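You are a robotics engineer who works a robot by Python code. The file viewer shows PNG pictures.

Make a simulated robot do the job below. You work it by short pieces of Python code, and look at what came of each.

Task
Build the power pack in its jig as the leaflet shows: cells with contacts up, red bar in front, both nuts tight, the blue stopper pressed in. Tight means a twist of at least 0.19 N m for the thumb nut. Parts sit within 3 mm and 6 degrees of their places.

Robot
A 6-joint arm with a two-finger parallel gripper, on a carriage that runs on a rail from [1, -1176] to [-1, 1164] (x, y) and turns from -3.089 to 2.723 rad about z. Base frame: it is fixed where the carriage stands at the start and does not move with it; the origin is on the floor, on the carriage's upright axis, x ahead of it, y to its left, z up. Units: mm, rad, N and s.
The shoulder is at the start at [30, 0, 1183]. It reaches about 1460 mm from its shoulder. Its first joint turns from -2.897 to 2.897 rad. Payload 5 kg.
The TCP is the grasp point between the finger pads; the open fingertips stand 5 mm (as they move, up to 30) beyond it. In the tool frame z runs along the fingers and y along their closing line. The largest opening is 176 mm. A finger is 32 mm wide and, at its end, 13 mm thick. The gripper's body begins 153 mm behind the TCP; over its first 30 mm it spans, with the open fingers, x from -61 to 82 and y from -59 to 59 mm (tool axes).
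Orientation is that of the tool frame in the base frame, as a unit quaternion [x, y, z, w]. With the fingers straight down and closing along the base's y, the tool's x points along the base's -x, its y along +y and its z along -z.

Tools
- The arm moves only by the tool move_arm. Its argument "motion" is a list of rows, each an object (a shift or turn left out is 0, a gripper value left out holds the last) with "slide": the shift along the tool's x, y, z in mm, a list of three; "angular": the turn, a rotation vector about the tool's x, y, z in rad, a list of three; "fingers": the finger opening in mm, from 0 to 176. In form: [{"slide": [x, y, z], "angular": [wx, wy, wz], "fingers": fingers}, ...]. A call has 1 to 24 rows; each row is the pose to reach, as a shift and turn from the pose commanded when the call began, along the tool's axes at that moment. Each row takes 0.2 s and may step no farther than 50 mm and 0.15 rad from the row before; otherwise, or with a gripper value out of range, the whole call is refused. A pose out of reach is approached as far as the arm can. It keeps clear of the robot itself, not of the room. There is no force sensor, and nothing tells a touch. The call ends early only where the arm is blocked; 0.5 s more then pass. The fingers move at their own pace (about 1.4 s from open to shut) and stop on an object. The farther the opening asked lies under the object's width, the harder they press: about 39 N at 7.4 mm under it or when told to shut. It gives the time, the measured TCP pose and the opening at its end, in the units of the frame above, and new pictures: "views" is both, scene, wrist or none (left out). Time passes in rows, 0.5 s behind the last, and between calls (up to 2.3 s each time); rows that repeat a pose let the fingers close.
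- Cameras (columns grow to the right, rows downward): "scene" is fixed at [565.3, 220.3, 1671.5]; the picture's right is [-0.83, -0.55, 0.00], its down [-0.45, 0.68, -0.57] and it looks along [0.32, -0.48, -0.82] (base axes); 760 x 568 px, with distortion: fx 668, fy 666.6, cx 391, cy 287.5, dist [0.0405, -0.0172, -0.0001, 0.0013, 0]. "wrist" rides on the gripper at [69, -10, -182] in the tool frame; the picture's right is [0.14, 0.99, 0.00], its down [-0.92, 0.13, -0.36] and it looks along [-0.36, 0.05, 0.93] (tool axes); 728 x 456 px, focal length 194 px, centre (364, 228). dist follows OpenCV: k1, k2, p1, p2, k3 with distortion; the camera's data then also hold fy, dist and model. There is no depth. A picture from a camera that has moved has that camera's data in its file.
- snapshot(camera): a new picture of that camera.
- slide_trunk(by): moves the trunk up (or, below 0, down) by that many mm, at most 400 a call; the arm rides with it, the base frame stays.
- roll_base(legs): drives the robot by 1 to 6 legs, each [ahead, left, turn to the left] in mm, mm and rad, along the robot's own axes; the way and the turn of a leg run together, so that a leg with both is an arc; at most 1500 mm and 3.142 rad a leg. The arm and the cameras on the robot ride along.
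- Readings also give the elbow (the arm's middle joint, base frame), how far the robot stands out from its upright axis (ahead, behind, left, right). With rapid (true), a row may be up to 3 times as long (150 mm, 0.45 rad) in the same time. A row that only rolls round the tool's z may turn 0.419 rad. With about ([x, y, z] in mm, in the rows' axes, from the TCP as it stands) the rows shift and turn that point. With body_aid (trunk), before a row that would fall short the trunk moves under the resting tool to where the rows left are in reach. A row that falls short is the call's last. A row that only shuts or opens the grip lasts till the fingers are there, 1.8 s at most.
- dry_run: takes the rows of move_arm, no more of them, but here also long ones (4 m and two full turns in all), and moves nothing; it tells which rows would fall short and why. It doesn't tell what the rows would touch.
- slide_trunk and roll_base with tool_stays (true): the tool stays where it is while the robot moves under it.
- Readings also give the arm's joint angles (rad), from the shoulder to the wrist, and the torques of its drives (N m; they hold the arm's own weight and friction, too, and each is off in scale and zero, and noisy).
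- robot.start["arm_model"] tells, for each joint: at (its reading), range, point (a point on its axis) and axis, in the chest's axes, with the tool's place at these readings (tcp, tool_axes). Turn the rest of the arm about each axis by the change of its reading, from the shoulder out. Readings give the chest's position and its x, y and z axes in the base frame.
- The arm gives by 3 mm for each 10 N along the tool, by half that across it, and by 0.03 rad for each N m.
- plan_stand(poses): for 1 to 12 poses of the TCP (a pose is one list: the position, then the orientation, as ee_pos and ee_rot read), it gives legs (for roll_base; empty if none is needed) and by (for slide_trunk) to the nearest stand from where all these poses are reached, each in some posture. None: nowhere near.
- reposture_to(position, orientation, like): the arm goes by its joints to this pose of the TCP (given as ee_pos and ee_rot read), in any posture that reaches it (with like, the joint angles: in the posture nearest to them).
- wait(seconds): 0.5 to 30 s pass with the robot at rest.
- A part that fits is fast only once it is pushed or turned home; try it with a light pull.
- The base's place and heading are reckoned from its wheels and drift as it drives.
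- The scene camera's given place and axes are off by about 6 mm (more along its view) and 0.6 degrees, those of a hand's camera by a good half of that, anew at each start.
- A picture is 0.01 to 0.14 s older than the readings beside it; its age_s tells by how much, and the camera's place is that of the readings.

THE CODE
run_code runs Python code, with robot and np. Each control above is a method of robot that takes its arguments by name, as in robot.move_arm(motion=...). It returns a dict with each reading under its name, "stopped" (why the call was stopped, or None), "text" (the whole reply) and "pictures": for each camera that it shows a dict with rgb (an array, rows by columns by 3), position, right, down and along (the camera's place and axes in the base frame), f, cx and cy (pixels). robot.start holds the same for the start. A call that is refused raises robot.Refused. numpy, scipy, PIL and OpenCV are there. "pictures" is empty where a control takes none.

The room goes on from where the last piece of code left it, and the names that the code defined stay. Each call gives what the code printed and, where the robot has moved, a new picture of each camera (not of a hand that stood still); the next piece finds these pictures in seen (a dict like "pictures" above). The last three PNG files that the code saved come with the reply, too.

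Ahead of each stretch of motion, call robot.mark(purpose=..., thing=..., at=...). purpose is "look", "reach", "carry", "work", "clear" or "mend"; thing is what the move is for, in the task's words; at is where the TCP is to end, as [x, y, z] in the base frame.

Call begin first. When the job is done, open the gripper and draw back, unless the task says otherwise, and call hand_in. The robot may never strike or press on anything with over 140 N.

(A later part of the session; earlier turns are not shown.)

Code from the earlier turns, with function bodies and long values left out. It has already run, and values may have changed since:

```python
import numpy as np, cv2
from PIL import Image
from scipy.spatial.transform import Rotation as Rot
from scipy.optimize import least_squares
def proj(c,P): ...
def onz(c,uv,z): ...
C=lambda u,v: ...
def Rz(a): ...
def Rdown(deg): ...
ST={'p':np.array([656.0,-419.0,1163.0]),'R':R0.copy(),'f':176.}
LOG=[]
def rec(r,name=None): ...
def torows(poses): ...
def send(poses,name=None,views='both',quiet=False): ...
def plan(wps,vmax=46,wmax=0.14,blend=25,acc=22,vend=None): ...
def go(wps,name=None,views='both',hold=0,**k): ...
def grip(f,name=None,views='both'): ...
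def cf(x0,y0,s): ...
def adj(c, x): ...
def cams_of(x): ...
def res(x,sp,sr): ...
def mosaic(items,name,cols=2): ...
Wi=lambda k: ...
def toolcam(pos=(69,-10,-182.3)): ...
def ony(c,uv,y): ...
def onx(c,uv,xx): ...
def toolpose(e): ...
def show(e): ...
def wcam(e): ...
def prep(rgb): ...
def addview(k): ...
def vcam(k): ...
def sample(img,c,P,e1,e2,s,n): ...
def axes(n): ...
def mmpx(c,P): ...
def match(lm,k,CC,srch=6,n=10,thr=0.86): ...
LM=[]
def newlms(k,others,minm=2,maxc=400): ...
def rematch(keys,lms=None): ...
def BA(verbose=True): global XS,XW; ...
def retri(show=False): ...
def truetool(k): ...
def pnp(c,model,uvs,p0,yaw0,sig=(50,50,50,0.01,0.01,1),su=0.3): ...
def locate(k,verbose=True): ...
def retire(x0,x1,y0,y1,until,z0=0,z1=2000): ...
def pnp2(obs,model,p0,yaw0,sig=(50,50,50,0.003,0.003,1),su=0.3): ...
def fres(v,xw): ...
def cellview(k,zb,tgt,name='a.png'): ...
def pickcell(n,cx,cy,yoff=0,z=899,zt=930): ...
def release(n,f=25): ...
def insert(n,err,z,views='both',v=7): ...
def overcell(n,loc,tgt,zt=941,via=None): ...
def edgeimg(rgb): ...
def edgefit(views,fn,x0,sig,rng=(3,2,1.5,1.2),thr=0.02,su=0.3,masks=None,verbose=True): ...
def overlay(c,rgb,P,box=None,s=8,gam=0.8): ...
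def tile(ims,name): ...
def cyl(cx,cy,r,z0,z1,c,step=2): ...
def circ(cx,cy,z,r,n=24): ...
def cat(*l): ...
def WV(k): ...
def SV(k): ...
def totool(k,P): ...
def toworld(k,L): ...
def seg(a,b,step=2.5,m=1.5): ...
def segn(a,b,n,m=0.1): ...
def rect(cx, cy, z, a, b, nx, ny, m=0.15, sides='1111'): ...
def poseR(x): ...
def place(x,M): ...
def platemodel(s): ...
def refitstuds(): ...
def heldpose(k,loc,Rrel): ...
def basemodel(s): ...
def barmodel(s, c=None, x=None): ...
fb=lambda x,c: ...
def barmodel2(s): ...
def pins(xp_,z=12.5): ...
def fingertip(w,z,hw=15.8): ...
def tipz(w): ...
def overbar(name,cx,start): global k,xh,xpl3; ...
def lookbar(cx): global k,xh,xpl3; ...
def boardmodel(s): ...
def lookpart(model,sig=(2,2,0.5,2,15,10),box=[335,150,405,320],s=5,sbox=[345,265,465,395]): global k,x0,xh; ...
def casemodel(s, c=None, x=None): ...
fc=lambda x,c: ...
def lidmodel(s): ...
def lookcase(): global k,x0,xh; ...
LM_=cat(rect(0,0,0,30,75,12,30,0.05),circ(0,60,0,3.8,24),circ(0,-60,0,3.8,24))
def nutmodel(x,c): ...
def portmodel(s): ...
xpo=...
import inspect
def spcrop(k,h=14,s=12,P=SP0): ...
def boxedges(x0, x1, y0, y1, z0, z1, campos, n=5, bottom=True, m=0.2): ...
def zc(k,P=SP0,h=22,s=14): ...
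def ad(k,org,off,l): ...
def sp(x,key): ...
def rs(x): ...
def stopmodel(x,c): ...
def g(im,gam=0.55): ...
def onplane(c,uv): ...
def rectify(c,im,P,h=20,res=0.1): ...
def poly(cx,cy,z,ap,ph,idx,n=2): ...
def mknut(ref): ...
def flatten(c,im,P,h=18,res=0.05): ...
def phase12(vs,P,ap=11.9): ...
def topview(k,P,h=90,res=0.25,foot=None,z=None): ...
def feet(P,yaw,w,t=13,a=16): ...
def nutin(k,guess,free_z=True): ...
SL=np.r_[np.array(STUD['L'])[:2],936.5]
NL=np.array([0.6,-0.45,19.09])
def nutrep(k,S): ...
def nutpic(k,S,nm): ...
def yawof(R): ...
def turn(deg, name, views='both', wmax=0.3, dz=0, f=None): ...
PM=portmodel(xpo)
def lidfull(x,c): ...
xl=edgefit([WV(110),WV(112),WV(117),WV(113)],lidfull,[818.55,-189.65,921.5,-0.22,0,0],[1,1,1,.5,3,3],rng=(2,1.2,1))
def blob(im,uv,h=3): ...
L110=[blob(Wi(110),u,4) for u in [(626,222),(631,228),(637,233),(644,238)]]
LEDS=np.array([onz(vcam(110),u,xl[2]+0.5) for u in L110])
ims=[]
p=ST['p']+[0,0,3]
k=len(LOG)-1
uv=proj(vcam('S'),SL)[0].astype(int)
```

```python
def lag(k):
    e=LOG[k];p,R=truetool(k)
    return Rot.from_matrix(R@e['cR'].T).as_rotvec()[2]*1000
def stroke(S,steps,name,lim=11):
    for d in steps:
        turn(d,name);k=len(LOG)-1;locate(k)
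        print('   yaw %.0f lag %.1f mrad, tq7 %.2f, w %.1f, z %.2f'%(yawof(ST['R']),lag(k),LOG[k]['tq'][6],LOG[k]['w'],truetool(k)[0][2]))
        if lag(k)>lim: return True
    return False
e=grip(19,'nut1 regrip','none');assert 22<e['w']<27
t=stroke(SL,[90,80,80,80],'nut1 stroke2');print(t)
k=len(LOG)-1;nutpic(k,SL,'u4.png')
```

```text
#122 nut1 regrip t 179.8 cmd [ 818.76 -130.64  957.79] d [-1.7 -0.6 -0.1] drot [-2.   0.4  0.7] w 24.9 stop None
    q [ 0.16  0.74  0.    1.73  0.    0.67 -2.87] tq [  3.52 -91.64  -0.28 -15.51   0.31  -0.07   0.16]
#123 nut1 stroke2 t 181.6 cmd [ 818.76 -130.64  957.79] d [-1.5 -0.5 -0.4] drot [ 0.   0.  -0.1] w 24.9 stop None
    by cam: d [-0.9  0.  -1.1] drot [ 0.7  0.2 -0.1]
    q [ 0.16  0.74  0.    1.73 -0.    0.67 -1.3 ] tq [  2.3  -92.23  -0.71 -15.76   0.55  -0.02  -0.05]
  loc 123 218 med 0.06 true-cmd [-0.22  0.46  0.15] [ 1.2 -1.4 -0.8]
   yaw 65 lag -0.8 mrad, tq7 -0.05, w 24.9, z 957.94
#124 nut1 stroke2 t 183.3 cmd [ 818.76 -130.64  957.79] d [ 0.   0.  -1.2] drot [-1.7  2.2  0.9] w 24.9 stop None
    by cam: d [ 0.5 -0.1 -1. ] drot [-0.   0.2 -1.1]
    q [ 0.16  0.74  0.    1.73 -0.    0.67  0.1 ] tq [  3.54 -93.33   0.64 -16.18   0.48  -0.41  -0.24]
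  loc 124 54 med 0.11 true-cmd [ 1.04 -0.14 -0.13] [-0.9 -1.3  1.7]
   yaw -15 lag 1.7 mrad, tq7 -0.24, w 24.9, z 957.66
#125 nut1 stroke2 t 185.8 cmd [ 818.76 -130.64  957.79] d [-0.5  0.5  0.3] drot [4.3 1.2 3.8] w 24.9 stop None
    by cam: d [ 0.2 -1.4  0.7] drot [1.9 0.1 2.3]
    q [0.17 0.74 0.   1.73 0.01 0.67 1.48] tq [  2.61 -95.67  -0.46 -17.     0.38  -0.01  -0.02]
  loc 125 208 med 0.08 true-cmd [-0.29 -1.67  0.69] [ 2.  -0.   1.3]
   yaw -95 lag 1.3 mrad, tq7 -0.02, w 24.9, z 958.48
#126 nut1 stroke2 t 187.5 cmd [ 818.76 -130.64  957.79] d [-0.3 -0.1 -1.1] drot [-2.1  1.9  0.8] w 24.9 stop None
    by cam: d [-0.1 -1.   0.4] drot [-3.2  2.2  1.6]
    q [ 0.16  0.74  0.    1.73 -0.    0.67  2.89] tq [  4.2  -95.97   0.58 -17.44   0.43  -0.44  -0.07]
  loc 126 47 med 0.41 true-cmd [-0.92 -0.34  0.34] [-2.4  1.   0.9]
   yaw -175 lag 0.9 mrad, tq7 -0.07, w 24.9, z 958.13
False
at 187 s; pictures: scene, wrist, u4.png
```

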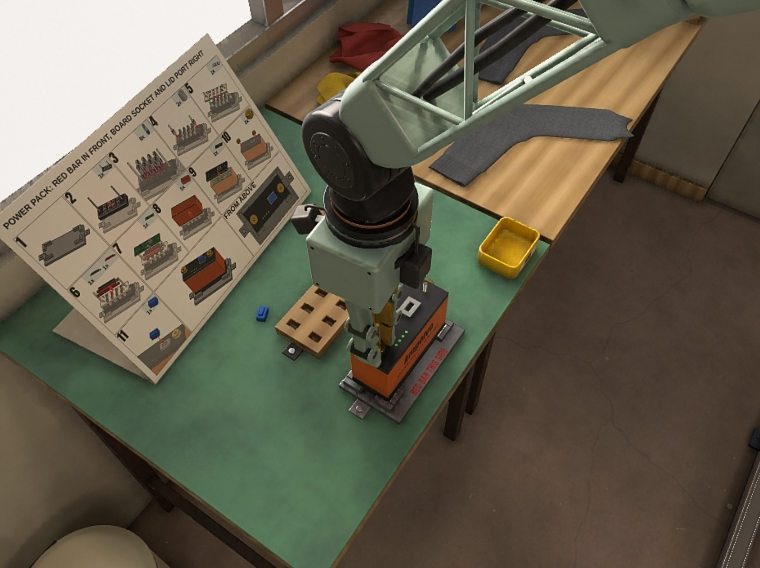

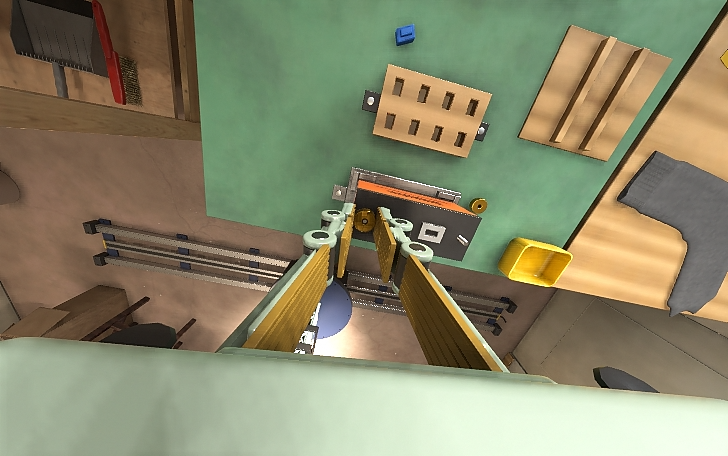

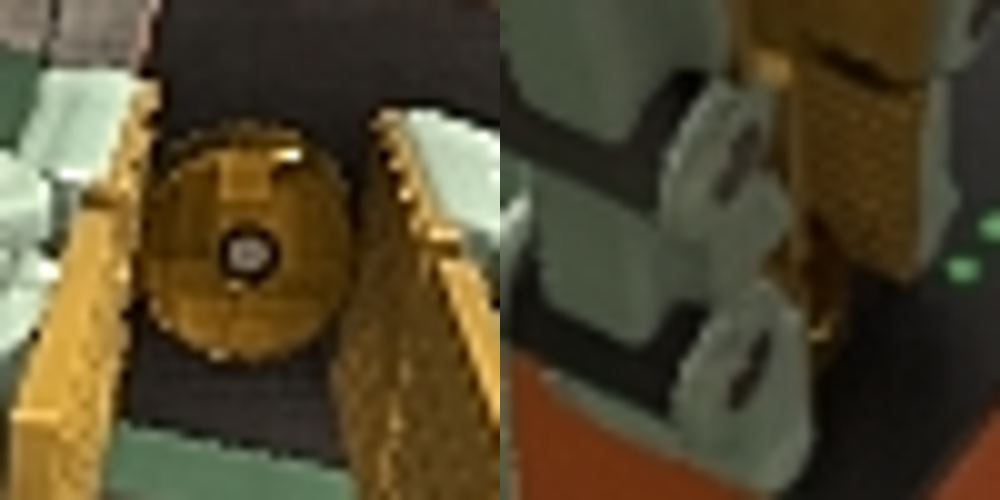

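```python
def rewind(deg,dz,name,fo=34,fg=19):
    grip(fo,name+' open','none');assert LOG[-1]['w']>31
    # wind back, sinking a little in the last row
    A=np.radians(deg-4);n=1
    while True:
        st=[min(0.41,0.14*(i+1),0.14*(n-i+1)) for i in range(n)]
        if sum(st)>=A: break
        n+=1
    a=np.cumsum(st)*A/sum(st)
    ps=[(ST['p'],Rz(x)@ST['R'],fo) for x in a]+[(ST['p']+[0,0,dz],Rz(np.radians(deg))@ST['R'],fo)]
    send(ps,name+' rewind');k=len(LOG)-1;locate(k)
    e=grip(fg,name+' regrip','none');assert 22<e['w']<27
    return k
kr=rewind(330,-1.6,'nut1')
t=stroke(SL,[90,80,80,80],'nut1 stroke3');print(t)
k=len(LOG)-1
mosaic([(SV(q)[1],uv[0]-16,uv[1]-18,uv[0]+16,uv[1]+18,16) for q in (116,121,kr)]+[(Wi(q),349,204,381,240,16) for q in (121,kr,k)],'u5.png',3)
```

```text
#127 nut1 open t 188.9 cmd [ 818.76 -130.64  957.79] d [-0.1 -0.2 -1.1] drot [-0.1  2.   0.8] w 34.1 stop None
    q [ 0.16  0.74  0.    1.73 -0.    0.67  2.89] tq [  4.05 -92.24   0.25 -15.76   0.5    0.09  -0.04]
#128 nut1 rewind t 193.3 cmd [ 818.76 -130.64  956.19] d [-0.1 -1.1 -0.6] drot [-2.4 -1.5  3.1] w 34.1 stop None
    by cam: d [-1.2 -0.9  0.7] drot [-1.7  2.2  5.9]
    q [ 0.16  0.74  0.    1.73 -0.    0.67 -2.87] tq [  4.15 -90.64   0.72 -16.21   0.55   0.17   0.09]
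  loc 128 48 med 0.43 true-cmd [-1.39 -0.59  0.47] [-0.9  1.8  4.7]
#129 nut1 regrip t 194.1 cmd [ 818.76 -130.64  956.19] d [-0.1 -1.  -0.6] drot [-2.   0.4 -3.2] w 24.5 stop None
    q [ 0.16  0.74  0.    1.73 -0.    0.67 -2.86] tq [  3.9  -92.54   1.18 -16.34   0.47   0.01   0.03]
#130 nut1 stroke3 t 196.5 cmd [ 818.76 -130.64  956.19] d [ 0.1 -1.1 -0.1] drot [2.3 3.8 4.4] w 24.5 stop None
    by cam: d [-0.2  1.   0.3] drot [3.4 2.3 2.4]
    q [ 0.16  0.74  0.    1.73  0.    0.67 -1.3 ] tq [  5.26 -95.9   -0.61 -17.71   0.57  -0.05   0.01]
  loc 130 219 med 0.06 true-cmd [-0.23  0.38  0.73] [2.6 2.  2.3]
   yaw 65 lag 2.3 mrad, tq7 0.01, w 24.5, z 956.92
#131 nut1 stroke3 t 198.3 cmd [ 818.76 -130.64  956.19] d [ 0.8  1.  -0.4] drot [-0.5 -4.   3.2] w 24.5 stop None
    by cam: d [ 1.3 -0.3  0.1] drot [ 2.  -5.1  2.7]
    q [0.16 0.74 0.   1.73 0.   0.66 0.09] tq [ -0.29 -93.47   0.34 -16.64   0.53   0.04  -0.01]
  loc 131 53 med 0.10 true-cmd [ 1.07 -0.44  0.39] [ 1.2 -6.   1.3]
   yaw -15 lag 1.3 mrad, tq7 -0.01, w 24.5, z 956.58
#132 nut1 stroke3 t 200.1 cmd [ 818.76 -130.64  956.19] d [-0.9  0.6 -0.9] drot [-4.2  1.6  1. ] w 24.5 stop None
    by cam: d [ 0.3 -1.6 -0.4] drot [-6.6  1.9  0.4]
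    q [ 0.16  0.74  0.    1.73 -0.01  0.67  1.5 ] tq [  3.82 -97.27   0.68 -16.12   0.6    0.33  -0.18]
  loc 132 208 med 0.09 true-cmd [-0.01 -0.71 -0.24] [-5.6  1.9  2.3]
   yaw -95 lag 2.3 mrad, tq7 -0.18, w 24.5, z 955.95
#133 nut1 stroke3 t 201.8 cmd [ 818.76 -130.64  956.19] d [-0.4  0.3 -0.9] drot [ 1.8  4.1 -1.2] w 24.5 stop None
    by cam: d [-1.4 -1.   1.1] drot [ 1.2  3.9 -1.4]
    q [0.16 0.74 0.   1.73 0.   0.67 2.89] tq [  2.47 -97.28   1.05 -16.82   0.34  -0.12  -0.25]
  loc 133 46 med 0.36 true-cmd [-1.06 -0.79  0.91] [ 0.9  2.5 -1.9]
   yaw -175 lag -1.9 mrad, tq7 -0.25, w 24.5, z 957.10
False
at 202 s; pictures: scene, wrist, u5.png
```

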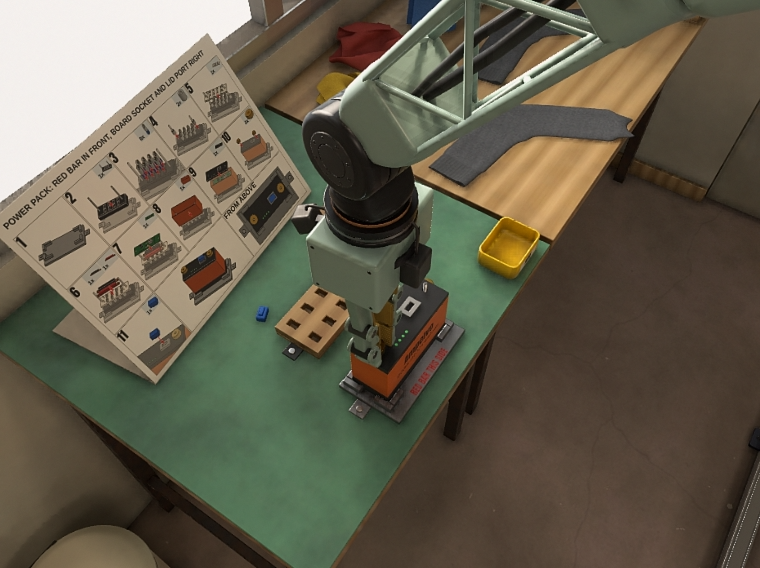

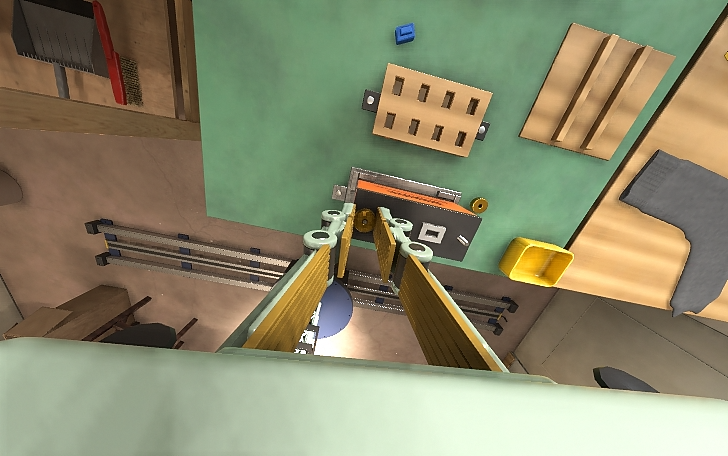

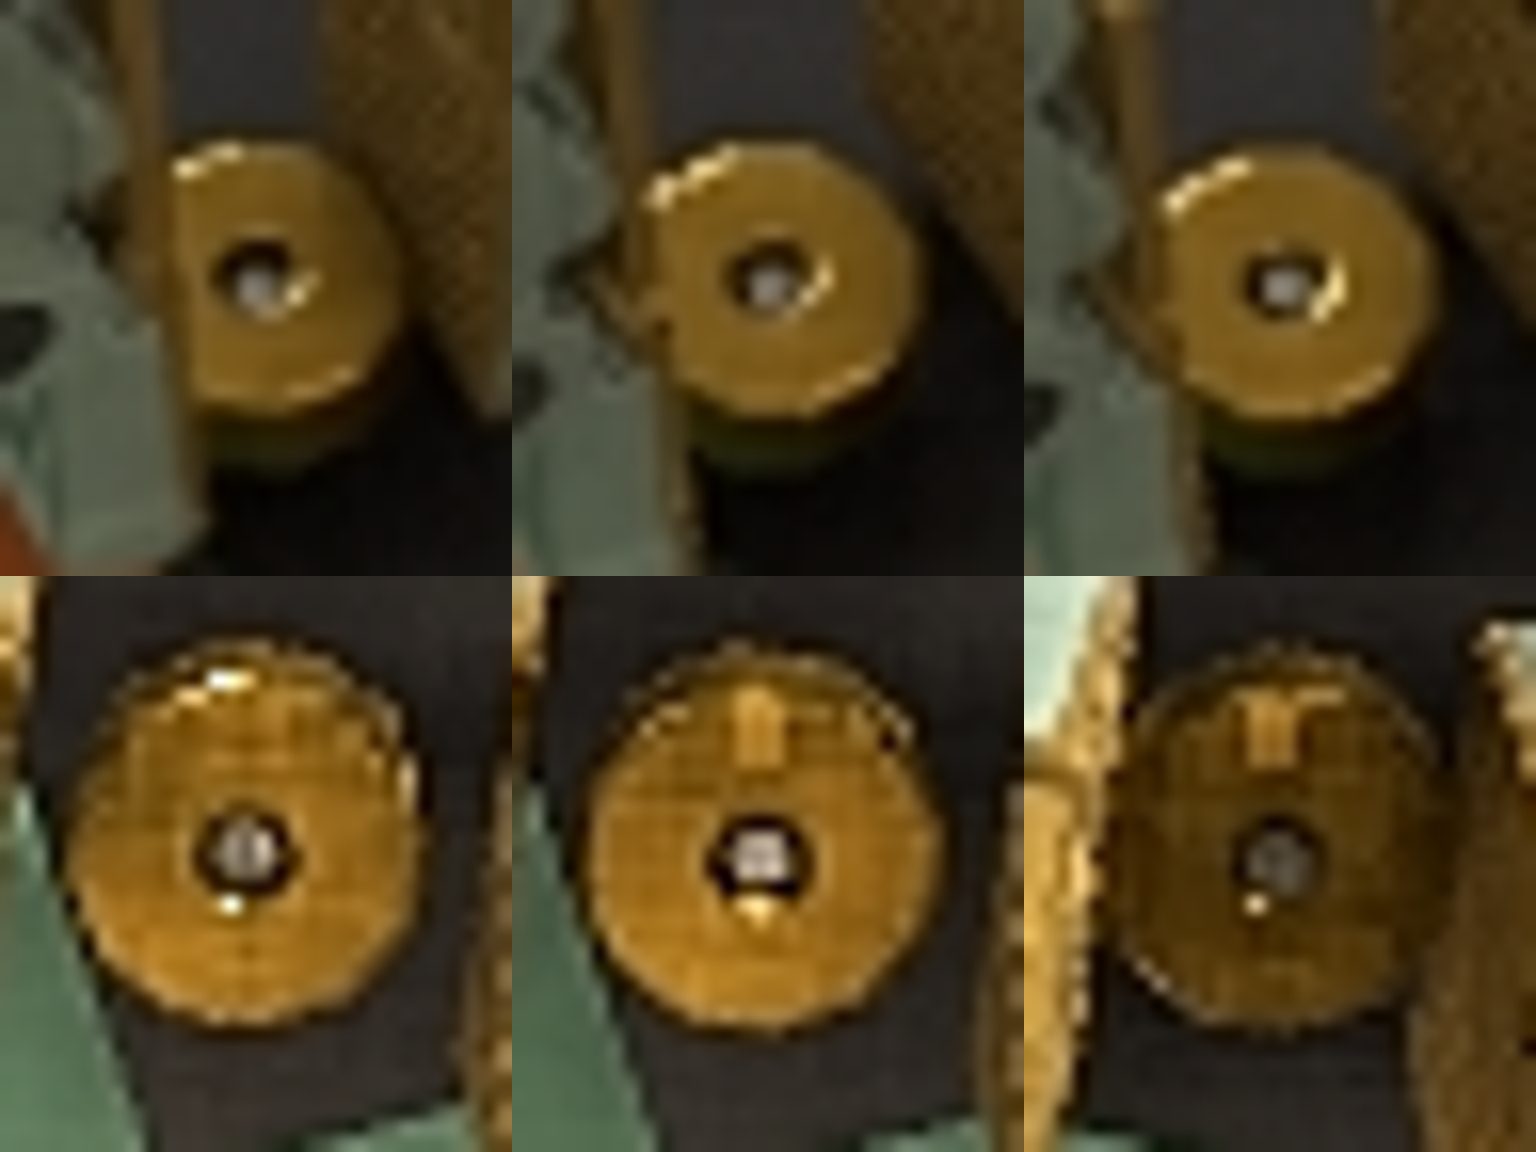

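```python
def toolflat(k,z=19.09,h=15,res=0.1):
    c=vcam(k);p,R=truetool(k);a=np.arange(-h,h,res);U,V=np.meshgrid(a,-a)
    Q=p+(np.stack([V+0.6,U-0.45,0*U+z],-1))@R.T
    uv=proj(c,Q.reshape(-1,3)).reshape(len(a),len(a),2)-0.5
    im=cv2.remap(Wi(k),uv[...,0].astype(np.float32),uv[...,1].astype(np.float32),cv2.INTER_LANCZOS4).astype(float)
    m=np.median(im[100:200,60:100,0]);return np.clip(im*150/m,0,255).astype(np.uint8)
ks=[112,113,116,117,118,119,121,123,124,125,126,128,130,131,132,133]
T=[toolflat(k) for k in ks]
for t,k in zip(T,ks): cv2.putText(t,str(k),(5,20),0,0.7,(255,255,255),2)
Image.fromarray(np.vstack([np.hstack(T[:6]),np.hstack(T[6:11]+[0*T[0]]),np.hstack(T[11:]+[0*T[0]])])).save('v1.png')
S=vcam('S')
for k in (115,116,121,128):
    def f(x,c):
        a0=np.arctan2(*(c['position'][1::-1]-x[1::-1]));a=np.r_[a0+np.linspace(-0.5,0.9,9),a0+np.pi+np.linspace(-0.6,0.6,9)]
        return (np.c_[x[0]+x[3]*np.cos(a),x[1]+x[3]*np.sin(a),np.full(len(a),x[2])],np.c_[-np.sin(a),np.cos(a),0*a])
    x=edgefit([SV(k)],f,[818.7,-130.45,939,12],[.01,.01,3,.5],rng=(1.5,1,1))
```

```text
fit [ 818.7   -130.45   940.928   12.252] sd [0.01  0.01  0.363 0.181] n [18] med 0.37
  fit [ 818.7   -130.45   940.766   12.299] sd [0.01  0.01  0.355 0.178] n [18] med 0.29
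  fit [ 818.7   -130.45   940.298   12.457] sd [0.01  0.01  0.358 0.179] n [18] med 0.2
  fit [ 818.7   -130.45   939.527   12.354] sd [0.01  0.01  0.359 0.179] n [18] med 0.22
at 202 s; pictures: v1.png
```

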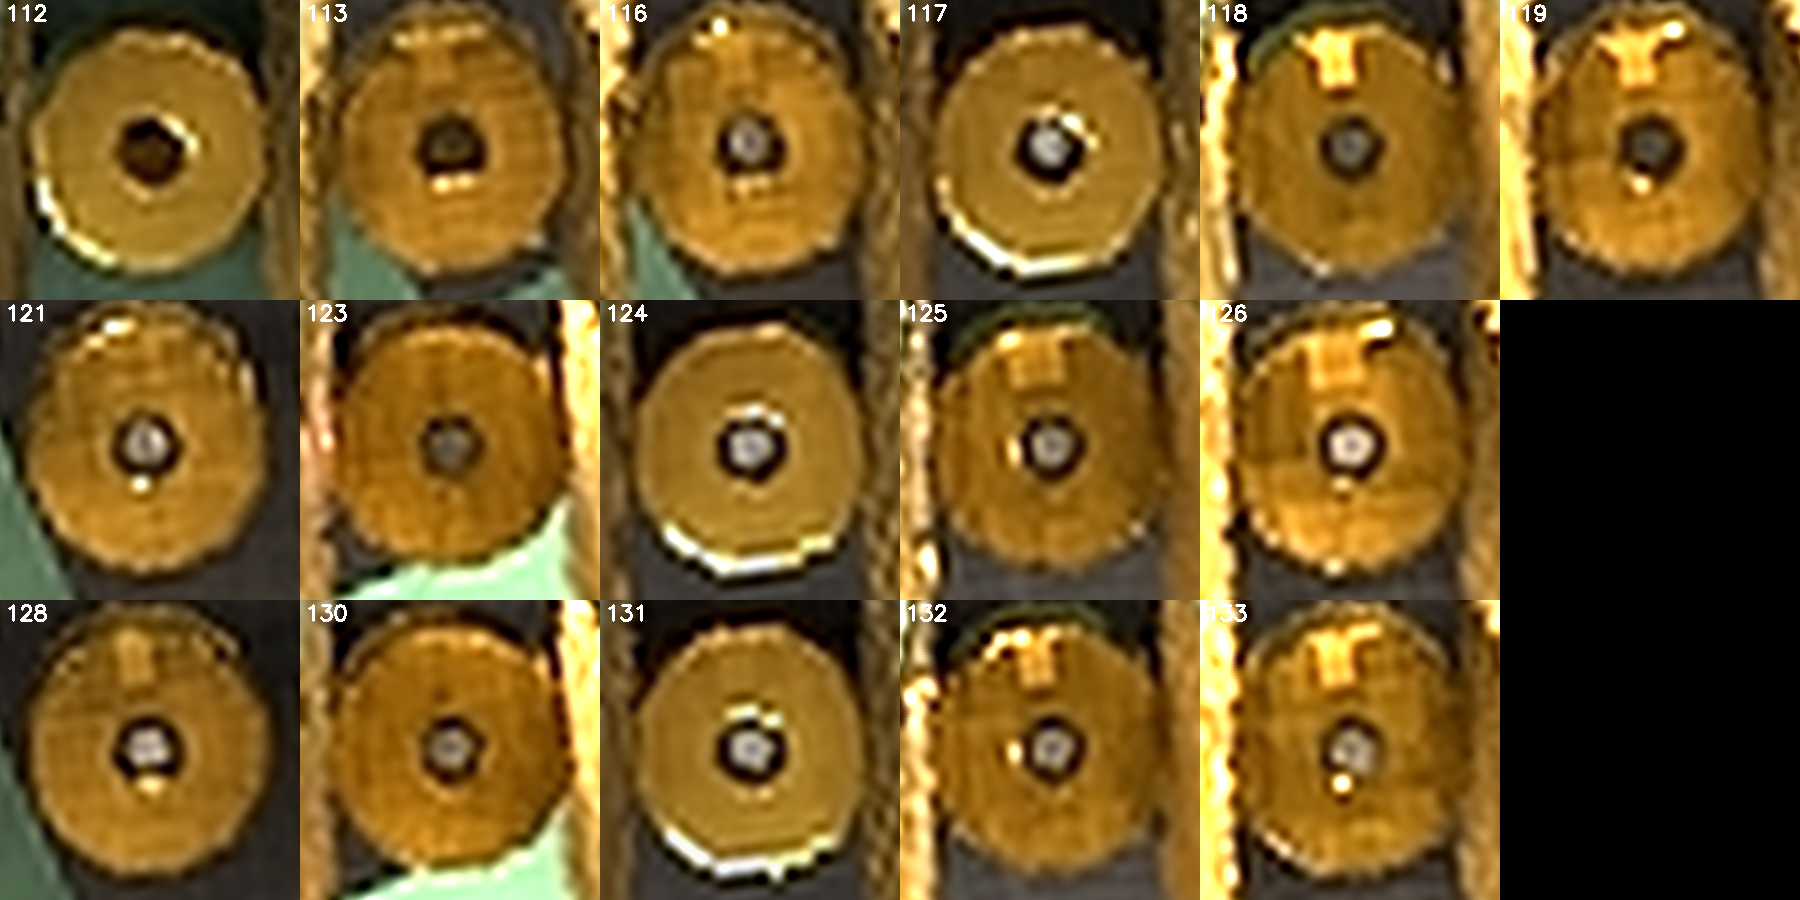

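```python
def nutz(k,S0):
    def f(x,c):
        a0=np.arctan2(*(c['position'][1::-1]-x[1::-1]));a=np.r_[a0+np.linspace(-0.5,0.9,9),a0+np.pi+np.linspace(-0.6,0.6,9)]
        return (np.c_[x[0]+x[3]*np.cos(a),x[1]+x[3]*np.sin(a),np.full(len(a),x[2])],np.c_[-np.sin(a),np.cos(a),0*a])
    return edgefit([SV(k)],f,[S0[0],S0[1],938.5,12.3],[.01,.01,3,.3],rng=(1.5,1,1),verbose=False)[2]
def sheet(ks,nm):
    T=[toolflat(k) for k in ks]
    for t,k in zip(T,ks): cv2.putText(t,str(k),(5,20),0,0.7,(255,255,255),2)
    tile(T,nm)
kr=rewind(330,-1.0,'nut1');print('nut top (scene)',nutz(kr,SL))
t=stroke(SL,[90,80,80,80],'nut1 stroke4',lim=8);print(t)
sheet([kr]+list(range(kr+2,len(LOG))),'v2.png')
```

```text
#134 nut1 open t 203.3 cmd [ 818.76 -130.64  956.19] d [-0.4  0.2 -1.3] drot [ 1.8  4.1 -1.2] w 33.7 stop None
    q [0.16 0.74 0.   1.73 0.   0.67 2.89] tq [  1.89 -92.95   0.67 -16.19   0.54   0.16  -0.14]
#135 nut1 rewind t 207.7 cmd [ 818.76 -130.64  955.19] d [-0.9  0.7 -0.7] drot [2.4 1.5 3.1] w 33.7 stop None
    by cam: d [-1.3 -0.1  0.8] drot [-0.4  2.6  0.7]
    q [ 0.16  0.74  0.    1.73  0.    0.67 -2.87] tq [  3.98 -93.14   0.55 -14.74   0.48  -0.15  -0.11]
  loc 135 49 med 0.43 true-cmd [-1.03  0.    0.29] [ 0.4  1.8 -0.7]
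#136 nut1 regrip t 208.6 cmd [ 818.76 -130.64  955.19] d [-0.8  0.7 -0.6] drot [2.4 1.5 0.7] w 24.3 stop None
    q [ 0.16  0.74  0.    1.73  0.    0.67 -2.87] tq [  3.73 -90.66   0.99 -15.63   0.37   0.     0.05]
nut top (scene) 938.7894189887536
#137 nut1 stroke4 t 210.4 cmd [ 818.76 -130.64  955.19] d [-1.   0.4 -0.8] drot [4.4 0.5 1.6] w 24.3 stop None
    by cam: d [0.9 0.4 0.1] drot [ 6.3 -0.6  0.3]
    q [ 0.17  0.74  0.    1.73  0.01  0.67 -1.31] tq [  5.84 -92.89   0.45 -14.9    0.11  -0.59  -0.11]
  loc 137 219 med 0.06 true-cmd [-0.45  0.28  0.47] [ 5.6 -0.8  0.6]
   yaw 65 lag 0.6 mrad, tq7 -0.11, w 24.3, z 955.66
#138 nut1 stroke4 t 212.2 cmd [ 818.76 -130.64  955.19] d [-0.8  0.3 -1. ] drot [-0.5 -4.  -1.1] w 24.3 stop None
    by cam: d [ 0.3 -2.1 -1.4] drot [-0.4 -5.9 -2.8]
    q [0.16 0.74 0.   1.74 0.   0.66 0.1 ] tq [  3.78 -91.66   0.61 -16.58   0.58   0.19  -0.13]
  loc 138 53 med 0.09 true-cmd [ 0.49 -0.55 -0.39] [ 0.  -7.4 -0.5]
   yaw -15 lag -0.5 mrad, tq7 -0.13, w 24.3, z 954.80
#139 nut1 stroke4 t 214.3 cmd [ 818.76 -130.64  955.19] d [-0.9  0.3 -1.2] drot [-2.8  0.1  1. ] w 24.3 stop None
    by cam: d [-0.6 -2.   0.1] drot [-5.9 -2.9  0.7]
    q [ 0.16  0.74  0.    1.73 -0.01  0.66  1.5 ] tq [  2.83 -95.79   0.85 -16.93   0.51  -0.11  -0.11]
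  loc 139 209 med 0.08 true-cmd [-0.09 -1.43 -0.36] [-5.7 -2.   0. ]
   yaw -95 lag 0.0 mrad, tq7 -0.11, w 24.3, z 954.83
#140 nut1 stroke4 t 216.1 cmd [ 818.76 -130.64  955.19] d [-0.6  0.6 -0.6] drot [5.9 2.3 0.8] w 24.3 stop None
    by cam: d [-0.8 -1.5  0.7] drot [ 1.1  5.2 -0.8]
    q [0.16 0.74 0.   1.73 0.   0.67 2.89] tq [  2.87 -95.92   0.31 -17.35   0.32   0.01  -0.08]
  loc 140 49 med 0.42 true-cmd [-0.93 -0.46  0.66] [ 2.2  3.2 -1.6]
   yaw -175 lag -1.6 mrad, tq7 -0.08, w 24.3, z 955.85
False
at 216 s; pictures: scene, wrist, v2.png
```

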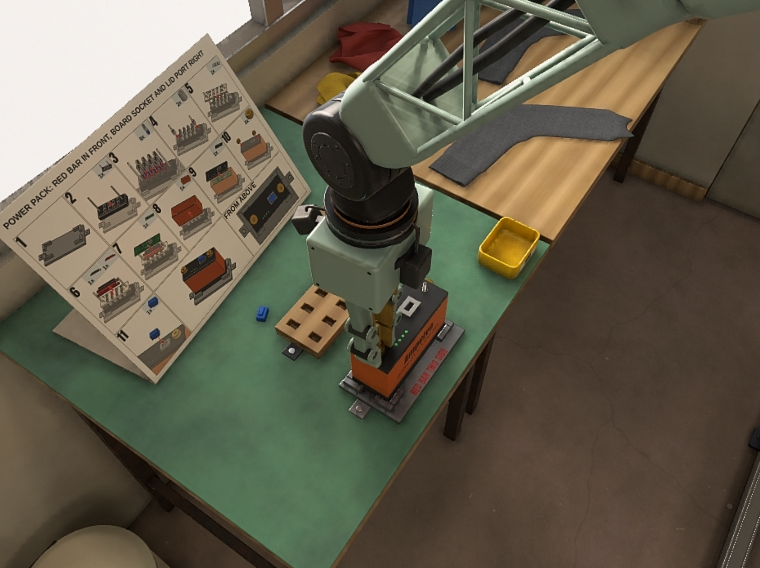

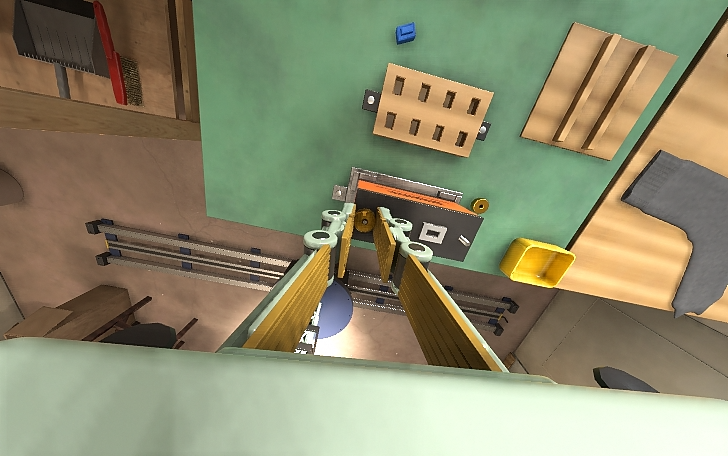

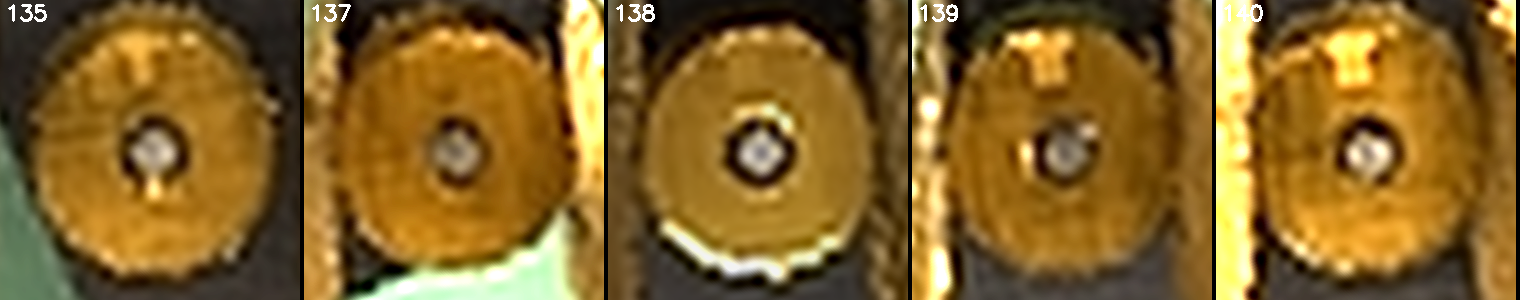

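```python
kr=rewind(330,-0.5,'nut1');print('nut top (scene)',nutz(kr,SL))
t=stroke(SL,[110,110,110],'nut1 stroke5',lim=8);print(t)
sheet([kr]+list(range(kr+2,len(LOG))),'v3.png')
```

```text
#141 nut1 open t 217.3 cmd [ 818.76 -130.64  955.19] d [-0.6  0.6 -0.8] drot [3.9 2.2 0.8] w 33.9 stop None
    q [0.16 0.74 0.   1.73 0.   0.67 2.89] tq [  2.56 -91.19   0.78 -14.69   0.46   0.19   0.06]
#142 nut1 rewind t 221.7 cmd [ 818.76 -130.64  954.69] d [-0.3  0.8 -1.2] drot [-2.4 -1.5  5.1] w 33.9 stop None
    by cam: d [-1.5 -1.3  0.4] drot [-0.9  1.   2.4]
    q [ 0.16  0.74  0.    1.74  0.    0.66 -2.87] tq [  3.79 -90.72  -0.05 -15.24   0.36  -0.07  -0.19]
  loc 142 48 med 0.40 true-cmd [-1.4  -0.21  0.53] [ 0.8 -0.3  2.2]
#143 nut1 regrip t 222.6 cmd [ 818.76 -130.64  954.69] d [-0.3  0.8 -1.2] drot [-2.4 -1.5  3.1] w 24.4 stop None
    q [ 0.16  0.74  0.    1.74  0.    0.66 -2.87] tq [  2.49 -93.03   1.19 -15.16   0.46   0.09  -0.11]
nut top (scene) 937.5001351551491
#144 nut1 stroke5 t 224.6 cmd [ 818.76 -130.64  954.69] d [ 0.   0.4 -1.5] drot [-2.6  1.1 -4. ] w 23.7 stop None
    by cam: d [-0.8  0.9  0.9] drot [-0.1  1.5 -4.4]
    q [ 0.16  0.75  0.    1.73 -0.01  0.67 -0.94] tq [  3.78 -92.46   0.37 -16.36   0.4   -0.25  -0.32]
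  loc 144 156 med 0.09 true-cmd [-0.09  0.24 -0.07] [-1.1  0.5 -2.6]
   yaw 45 lag -2.6 mrad, tq7 -0.32, w 23.7, z 954.62
#145 nut1 stroke5 t 226.5 cmd [ 818.76 -130.64  954.69] d [-0.7  0.7 -1.2] drot [ 4.4 -0.5 -1.6] w 24.4 stop None
    by cam: d [-0.2 -0.4  0. ] drot [ 2.2 -1.8 -0.5]
    q [0.17 0.74 0.   1.73 0.01 0.67 0.96] tq [  5.29 -91.42   1.34 -13.77   0.13   0.21  -0.12]
  loc 145 134 med 0.08 true-cmd [-0.28 -0.72  0.  ] [ 2.4 -2.6 -1. ]
   yaw -65 lag -1.0 mrad, tq7 -0.12, w 24.4, z 954.69
#146 nut1 stroke5 t 228.5 cmd [ 818.76 -130.64  954.69] d [-0.4  0.7 -1.4] drot [-1.9 -2.1  0.8] w 24.4 stop None
    by cam: d [-2.1 -0.3 -0. ] drot [-0.7  0.9  0.7]
    q [0.16 0.74 0.   1.74 0.   0.66 2.89] tq [  4.01 -92.23  -0.13 -15.34   0.4   -0.02  -0.21]
  loc 146 47 med 0.40 true-cmd [-1.55 -0.39  0.05] [-1.1 -1.9 -0.5]
   yaw -175 lag -0.5 mrad, tq7 -0.21, w 24.4, z 954.74
False
at 228 s; pictures: scene, wrist, v3.png
```

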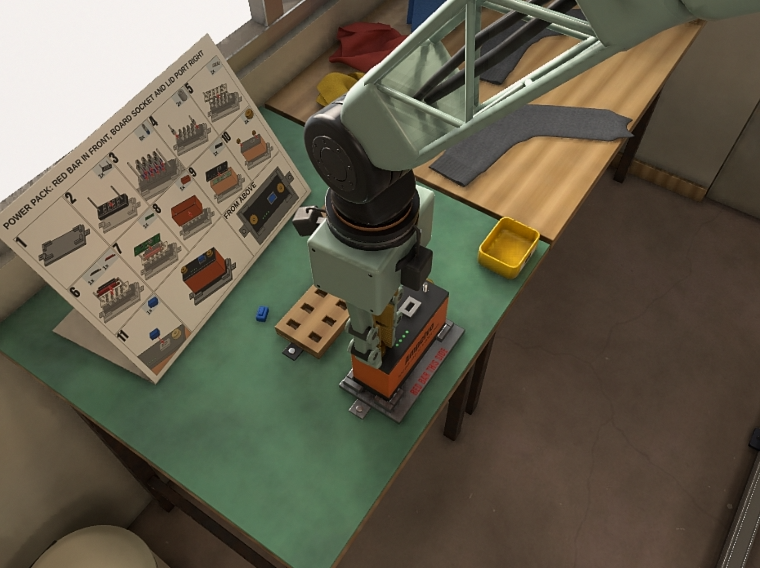

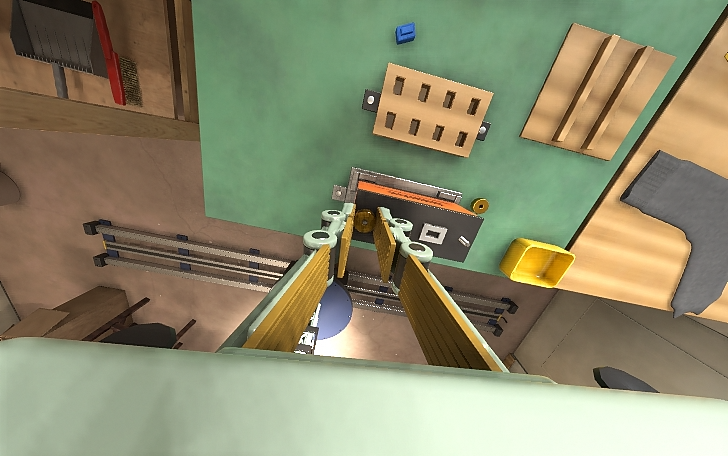

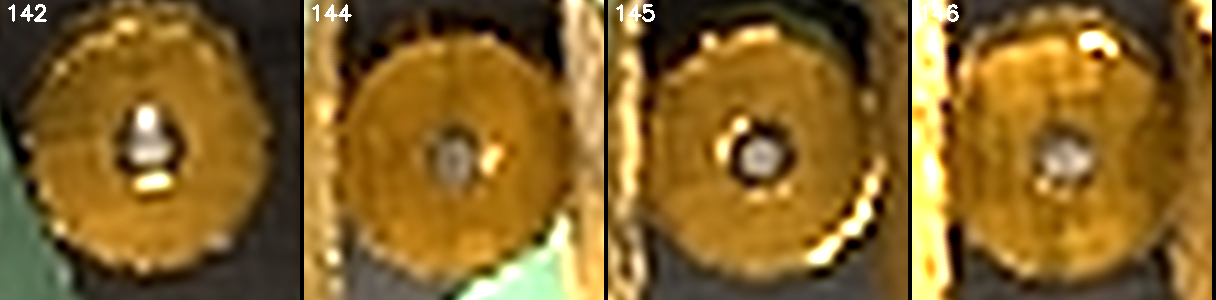

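```python
def nutphase(k,ztop,S0,dbg=False):
    c=vcam(k);im=Wi(k).astype(np.float32);p,R=truetool(k);a0=np.arctan2(-R[1,0],-R[0,0])
    th=a0+np.radians(np.arange(-62,62.1,2.));rr=np.arange(10.0,14.2,0.05);P=np.r_[S0[:2],ztop]
    for it in range(2):
        Q=P+np.stack([np.outer(np.cos(th),rr),np.outer(np.sin(th),rr),np.zeros((len(th),len(rr)))],-1)
        uv=proj(c,Q.reshape(-1,3)).reshape(len(th),len(rr),2)-0.5
        s=cv2.remap(im,uv[...,0].astype(np.float32),uv[...,1].astype(np.float32),cv2.INTER_LANCZOS4)
        y=s[...,0]-s[...,2]*0.0;gy=y[:,:-12]-y[:,12:];j=gy.argmax(1)
        w=np.clip(gy-0.5*gy.max(1,keepdims=True),0,None);r=(w*rr[6:-6]).sum(1)/(w.sum(1)+1e-9)
        A=np.c_[np.ones_like(th),np.cos(th),np.sin(th),np.cos(2*th),np.sin(2*th),np.cos(12*th),np.sin(12*th)]
        co=least_squares(lambda b:A@b-r,np.r_[12,np.zeros(6)],loss='soft_l1',f_scale=0.1).x
        b=np.linalg.lstsq(A[:,1:3],r-12.1,rcond=None)[0];P=P+np.r_[b,0]*(it==0)
    z=co[5]+1j*co[6];ph=(np.degrees(np.angle(-z))/12)%30
    return ph,abs(z),(A@co-r).std()
for k in [113,114,115,116,117,118,119,121,123,124,125,126,128,130,131,132,133,135,137,138,139,140,142,144,145,146]:
    zt=toworld(k,NL)[2] if k<120 else np.interp(k,[121,128,135,142,146],[939.4,938.6,937.8,937,936.5])
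    ph,am,sd=nutphase(k,zt,SL);yw=yawof(truetool(k)[1])
    print(k,'yaw %6.1f  world phase %4.1f  in tool %4.1f  amp %.2f sd %.2f  w %.1f'%(yw,ph,(ph-yw+15)%30-15,am,sd,LOG[k]['w']))
```

```text
113 yaw  149.8  world phase 29.3  in tool -0.5  amp 0.26 sd 0.34  w 24.8
114 yaw  149.7  world phase  1.1  in tool  1.4  amp 0.15 sd 0.18  w 24.8
115 yaw  149.7  world phase  2.3  in tool  2.6  amp 0.09 sd 0.13  w 24.8
116 yaw  149.7  world phase 29.6  in tool -0.1  amp 0.12 sd 0.19  w 24.8
117 yaw    0.2  world phase 18.2  in tool -12.0  amp 0.08 sd 0.16  w 24.8
118 yaw -120.0  world phase 27.4  in tool -2.6  amp 0.38 sd 0.24  w 24.8
119 yaw -174.8  world phase  2.2  in tool -3.0  amp 0.15 sd 0.22  w 24.8
121 yaw  155.0  world phase  3.2  in tool -1.8  amp 0.16 sd 0.16  w 33.9
123 yaw   65.0  world phase 17.2  in tool 12.3  amp 0.38 sd 0.80  w 24.9
124 yaw  -14.9  world phase 19.2  in tool  4.1  amp 0.17 sd 0.15  w 24.9
125 yaw  -94.9  world phase 21.2  in tool -3.9  amp 0.36 sd 0.20  w 24.9
126 yaw -174.9  world phase  6.4  in tool  1.3  amp 0.10 sd 0.28  w 24.9
128 yaw  155.3  world phase  4.4  in tool -0.9  amp 0.11 sd 0.10  w 34.1
130 yaw   65.1  world phase 22.5  in tool -12.6  amp 0.40 sd 0.66  w 24.5
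131 yaw  -14.9  world phase 14.7  in tool -0.4  amp 0.16 sd 0.20  w 24.5
132 yaw  -94.9  world phase 25.5  in tool  0.4  amp 0.34 sd 0.25  w 24.5
133 yaw -175.1  world phase  5.5  in tool  0.6  amp 0.19 sd 0.25  w 24.5
135 yaw  155.0  world phase  3.2  in tool -1.8  amp 0.24 sd 0.25  w 33.7
137 yaw   65.0  world phase  5.5  in tool  0.5  amp 0.14 sd 0.61  w 24.3
138 yaw  -15.0  world phase 11.5  in tool -3.4  amp 0.12 sd 0.18  w 24.3
139 yaw  -95.0  world phase 20.4  in tool -4.6  amp 0.19 sd 0.22  w 24.3
140 yaw -175.1  world phase  0.7  in tool -4.2  amp 0.20 sd 0.22  w 24.3
142 yaw  155.1  world phase  1.8  in tool -3.3  amp 0.20 sd 0.27  w 33.9
144 yaw   44.9  world phase 16.3  in tool  1.4  amp 0.22 sd 0.73  w 23.7
145 yaw  -65.1  world phase  9.2  in tool 14.3  amp 0.21 sd 0.21  w 24.4
146 yaw -175.0  world phase  3.2  in tool -1.8  amp 0.32 sd 0.34  w 24.4
at 228 s; pictures: none, as the robot has not moved
```

```python
ks=[135,140,142,144,145,146]
mosaic([(g(SV(q)[1],0.7),uv[0]-18,uv[1]-18,uv[0]+18,uv[1]+18,14) for q in ks],'v4.png',3)
def shift(a,b,box):
    x0,y0,x1,y1=box;A=cv2.cvtColor(a,cv2.COLOR_RGB2GRAY).astype(np.float32);B=cv2.cvtColor(b,cv2.COLOR_RGB2GRAY).astype(np.float32)
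    W=np.array([[1,0,x0],[0,1,y0]],np.float32)
    try: cc,W=cv2.findTransformECC(A[y0:y1,x0:x1],B,W,cv2.MOTION_TRANSLATION,(3,100,1e-5),None,1)
    except Exception: return None
    return (W[:,2]-[x0,y0]).round(2),round(cc,2)
for q in [116,117,119,121,126,128,133,135,137,138,139,140,142,144,145,146]:
    print(q,'port',shift(SV(110)[1],SV(q)[1],(402,298,422,318)),'R corner',shift(SV(110)[1],SV(q)[1],(438,285,454,312)),'L foot',shift(SV(110)[1],SV(q)[1],(372,384,398,404)))
```

```text
116 port (array([ 0.27, -0.26]), 0.77) R corner (array([0.34, 0.21]), 0.98) L foot (array([-0.41,  0.04]), 0.52)
117 port (array([ 0.07, -0.28]), 0.98) R corner (array([0.33, 0.19]), 0.98) L foot (array([-0.17,  0.28]), 0.6)
119 port (array([ 0.15, -0.31]), 0.98) R corner (array([0.33, 0.07]), 0.98) L foot (array([-0.41,  0.01]), 0.55)
121 port (array([ 0.42, -0.73]), 0.74) R corner (array([0.36, 0.  ]), 0.98) L foot (array([-0.15,  0.12]), 0.45)
126 port (array([ 0.43, -0.51]), 0.98) R corner (array([0.68, 0.1 ]), 0.97) L foot (array([-0.37, -0.02]), 0.55)
128 port (array([ 0.66, -0.56]), 0.75) R corner (array([0.77, 0.05]), 0.97) L foot (array([-0.04,  0.06]), 0.5)
133 port (array([ 0.56, -0.7 ]), 0.98) R corner (array([0.77, 0.09]), 0.97) L foot (array([-0.25,  0.05]), 0.44)
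135 port (array([ 0.75, -0.76]), 0.76) R corner (array([ 0.92, -0.13]), 0.97) L foot (array([-0.02,  0.01]), 0.45)
137 port (array([ 0.83, -0.68]), 0.97) R corner (array([ 1.08, -0.25]), 0.97) L foot (array([-0.15,  0.02]), 0.52)
138 port (array([ 1.04, -0.61]), 0.84) R corner (array([ 1.06, -0.18]), 0.97) L foot (array([-0.1 ,  0.04]), 0.57)
139 port (array([ 1.15, -0.78]), 0.8) R corner (array([ 1.04, -0.18]), 0.97) L foot (array([-0.23,  0.02]), 0.52)
140 port (array([ 0.31, -0.82]), 0.97) R corner (array([ 0.4 , -0.31]), 0.97) L foot (array([-0.13,  0.1 ]), 0.43)
142 port (array([ 0.85, -0.72]), 0.73) R corner (array([ 0.55, -0.47]), 0.97) L foot (array([-0.23,  0.07]), 0.58)
144 port (array([ 0.35, -0.75]), 0.89) R corner (array([ 0.52, -0.5 ]), 0.97) L foot (array([-0.35, -0.16]), 0.52)
145 port (array([ 1.51, -0.73]), 0.67) R corner (array([ 1.19, -0.21]), 0.97) L foot (array([-0.17,  0.03]), 0.5)
146 port (array([ 1.01, -0.53]), 0.98) R corner (array([ 1.15, -0.21]), 0.97) L foot (array([-0.22, -0.04]), 0.47)
at 228 s; pictures: v4.png
```

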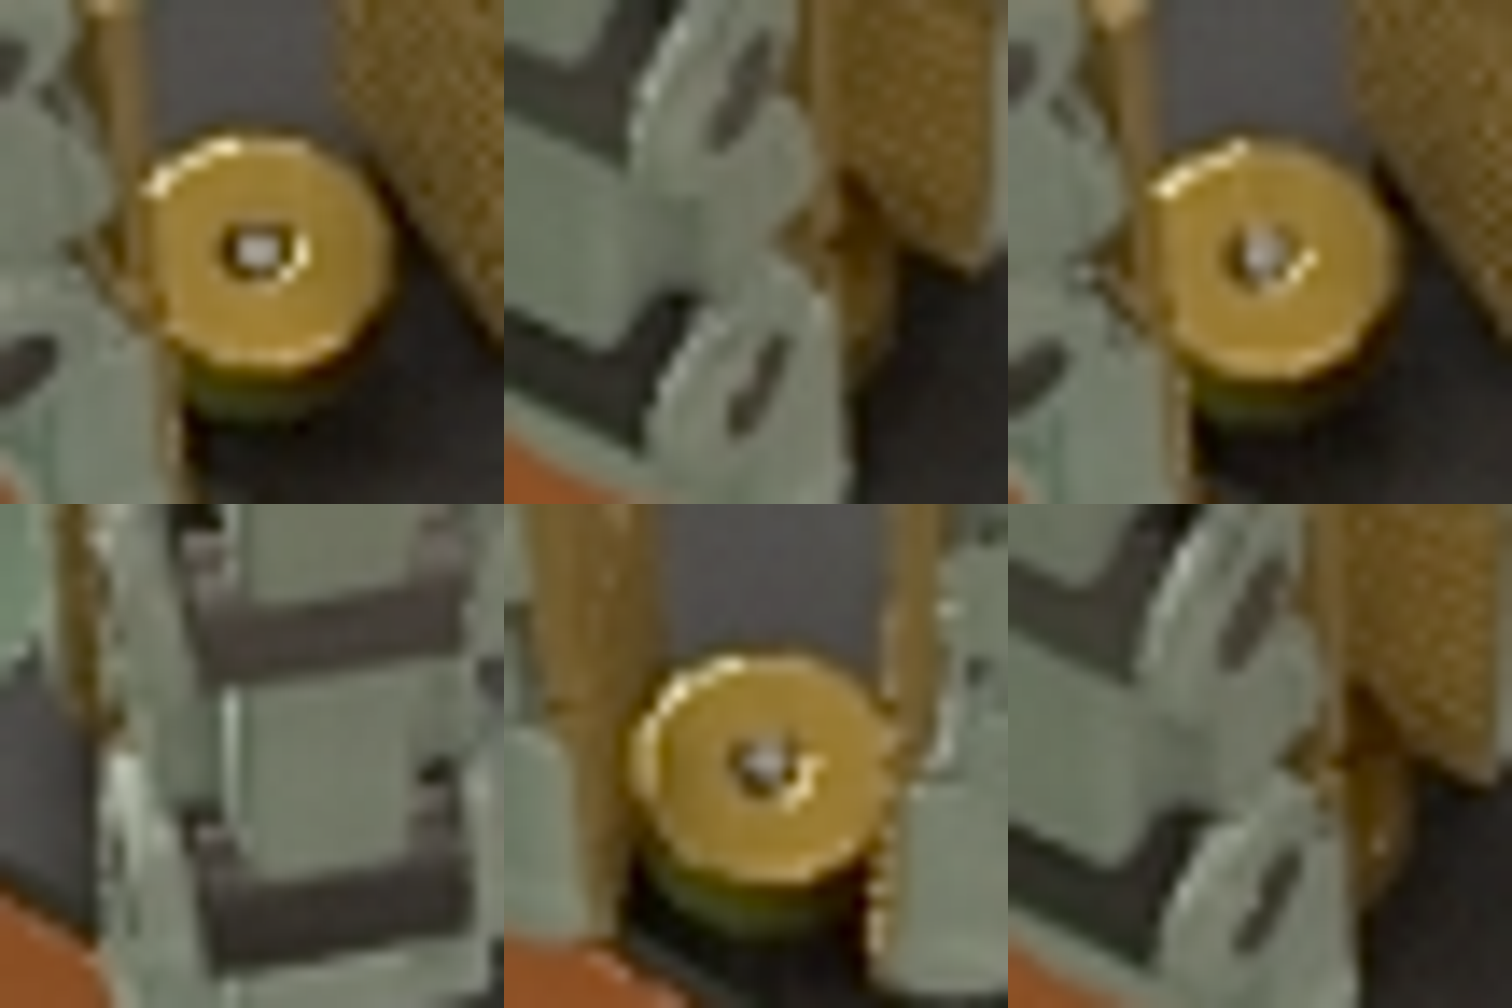

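```python
kr=rewind(330,-0.3,'nut1',fg=10);print('nut top (scene)',nutz(kr,SL))
t=stroke(SL,[45,15],'nut1 tighten',lim=100)
ks=[142,145,kr,kr+2,kr+3]
mosaic([(g(SV(q)[1],0.7),uv[0]-18,uv[1]-18,uv[0]+18,uv[1]+18,14) for q in ks],'v5.png',3)
sheet([kr,kr+2,kr+3],'v6.png')
for k in (kr,kr+2,kr+3):
    ph,am,sd=nutphase(k,936.4,SL);yw=yawof(truetool(k)[1])
    print(k,'yaw %6.1f  world phase %4.1f  in tool %4.1f  amp %.2f sd %.2f  w %.1f'%(yw,ph,(ph-yw+15)%30-15,am,sd,LOG[k]['w']))
```

```text
#147 nut1 open t 229.2 cmd [ 818.76 -130.64  954.69] d [-0.5  0.7 -1.3] drot [-1.9 -2.1 -1.2] w 33.5 stop None
    q [0.16 0.74 0.   1.74 0.   0.66 2.89] tq [  2.44 -91.39   0.22 -15.18   0.38  -0.17   0.04]
#148 nut1 rewind t 233.7 cmd [ 818.76 -130.64  954.39] d [ 0.   0.5 -1. ] drot [ 3.5 -2.8  0.7] w 33.5 stop None
    by cam: d [0.  0.4 0.2] drot [ 3.3  2.  -0.5]
    q [ 0.16  0.74  0.    1.73  0.    0.66 -2.88] tq [  2.03 -90.72   0.87 -15.81   0.47  -0.13  -0.03]
  loc 148 48 med 0.37 true-cmd [-0.89 -0.36  0.44] [ 2.5  1.5 -1.6]
#149 nut1 regrip t 234.5 cmd [ 818.76 -130.64  954.39] d [ 0.1  0.6 -1.3] drot [0.4 2.  3.1] w 24.9 stop None
    q [ 0.16  0.75  0.    1.73  0.    0.67 -2.87] tq [  4.22 -92.09   0.21 -14.63   0.34  -0.01   0.08]
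nut top (scene) 936.3775073808952
#150 nut1 tighten t 236.0 cmd [ 818.76 -130.64  954.39] d [ 0.4  0.7 -1.4] drot [2.8 0.5 3.6] w 24.9 stop None
    by cam: d [-0.8  0.3 -0.8] drot [4.3 1.4 5.9]
    q [ 0.16  0.75  0.    1.73  0.    0.66 -2.09] tq [  2.49 -91.21  -0.01 -16.08   0.54   0.04   0.38]
  loc 150 118 med 0.08 true-cmd [-0.69  0.2  -0.13] [ 2.9 -0.4  6.3]
   yaw 110 lag 6.3 mrad, tq7 0.38, w 24.9, z 954.26
#151 nut1 tighten t 237.1 cmd [ 818.76 -130.64  954.39] d [ 0.1  1.1 -1.6] drot [0.  0.  4.7] w 23.6 stop None
    by cam: d [-0.8  0.7  0.2] drot [ 3.6 -1.5  2.2]
    q [ 0.16  0.74  0.    1.74  0.    0.66 -1.83] tq [  3.46 -92.59   0.53 -15.88   0.48  -0.11   0.25]
  loc 151 170 med 0.07 true-cmd [-0.92  0.61 -0.27] [ 2.6 -2.5  3.1]
   yaw 95 lag 3.1 mrad, tq7 0.25, w 23.6, z 954.12
148 yaw  154.9  world phase 10.3  in tool  5.4  amp 0.08 sd 0.11  w 33.5
150 yaw  110.4  world phase 20.5  in tool  0.1  amp 0.12 sd 0.33  w 24.9
151 yaw   95.2  world phase 26.9  in tool -8.3  amp 0.06 sd 0.33  w 23.6
at 237 s; pictures: scene, wrist, v5.png, v6.png
```

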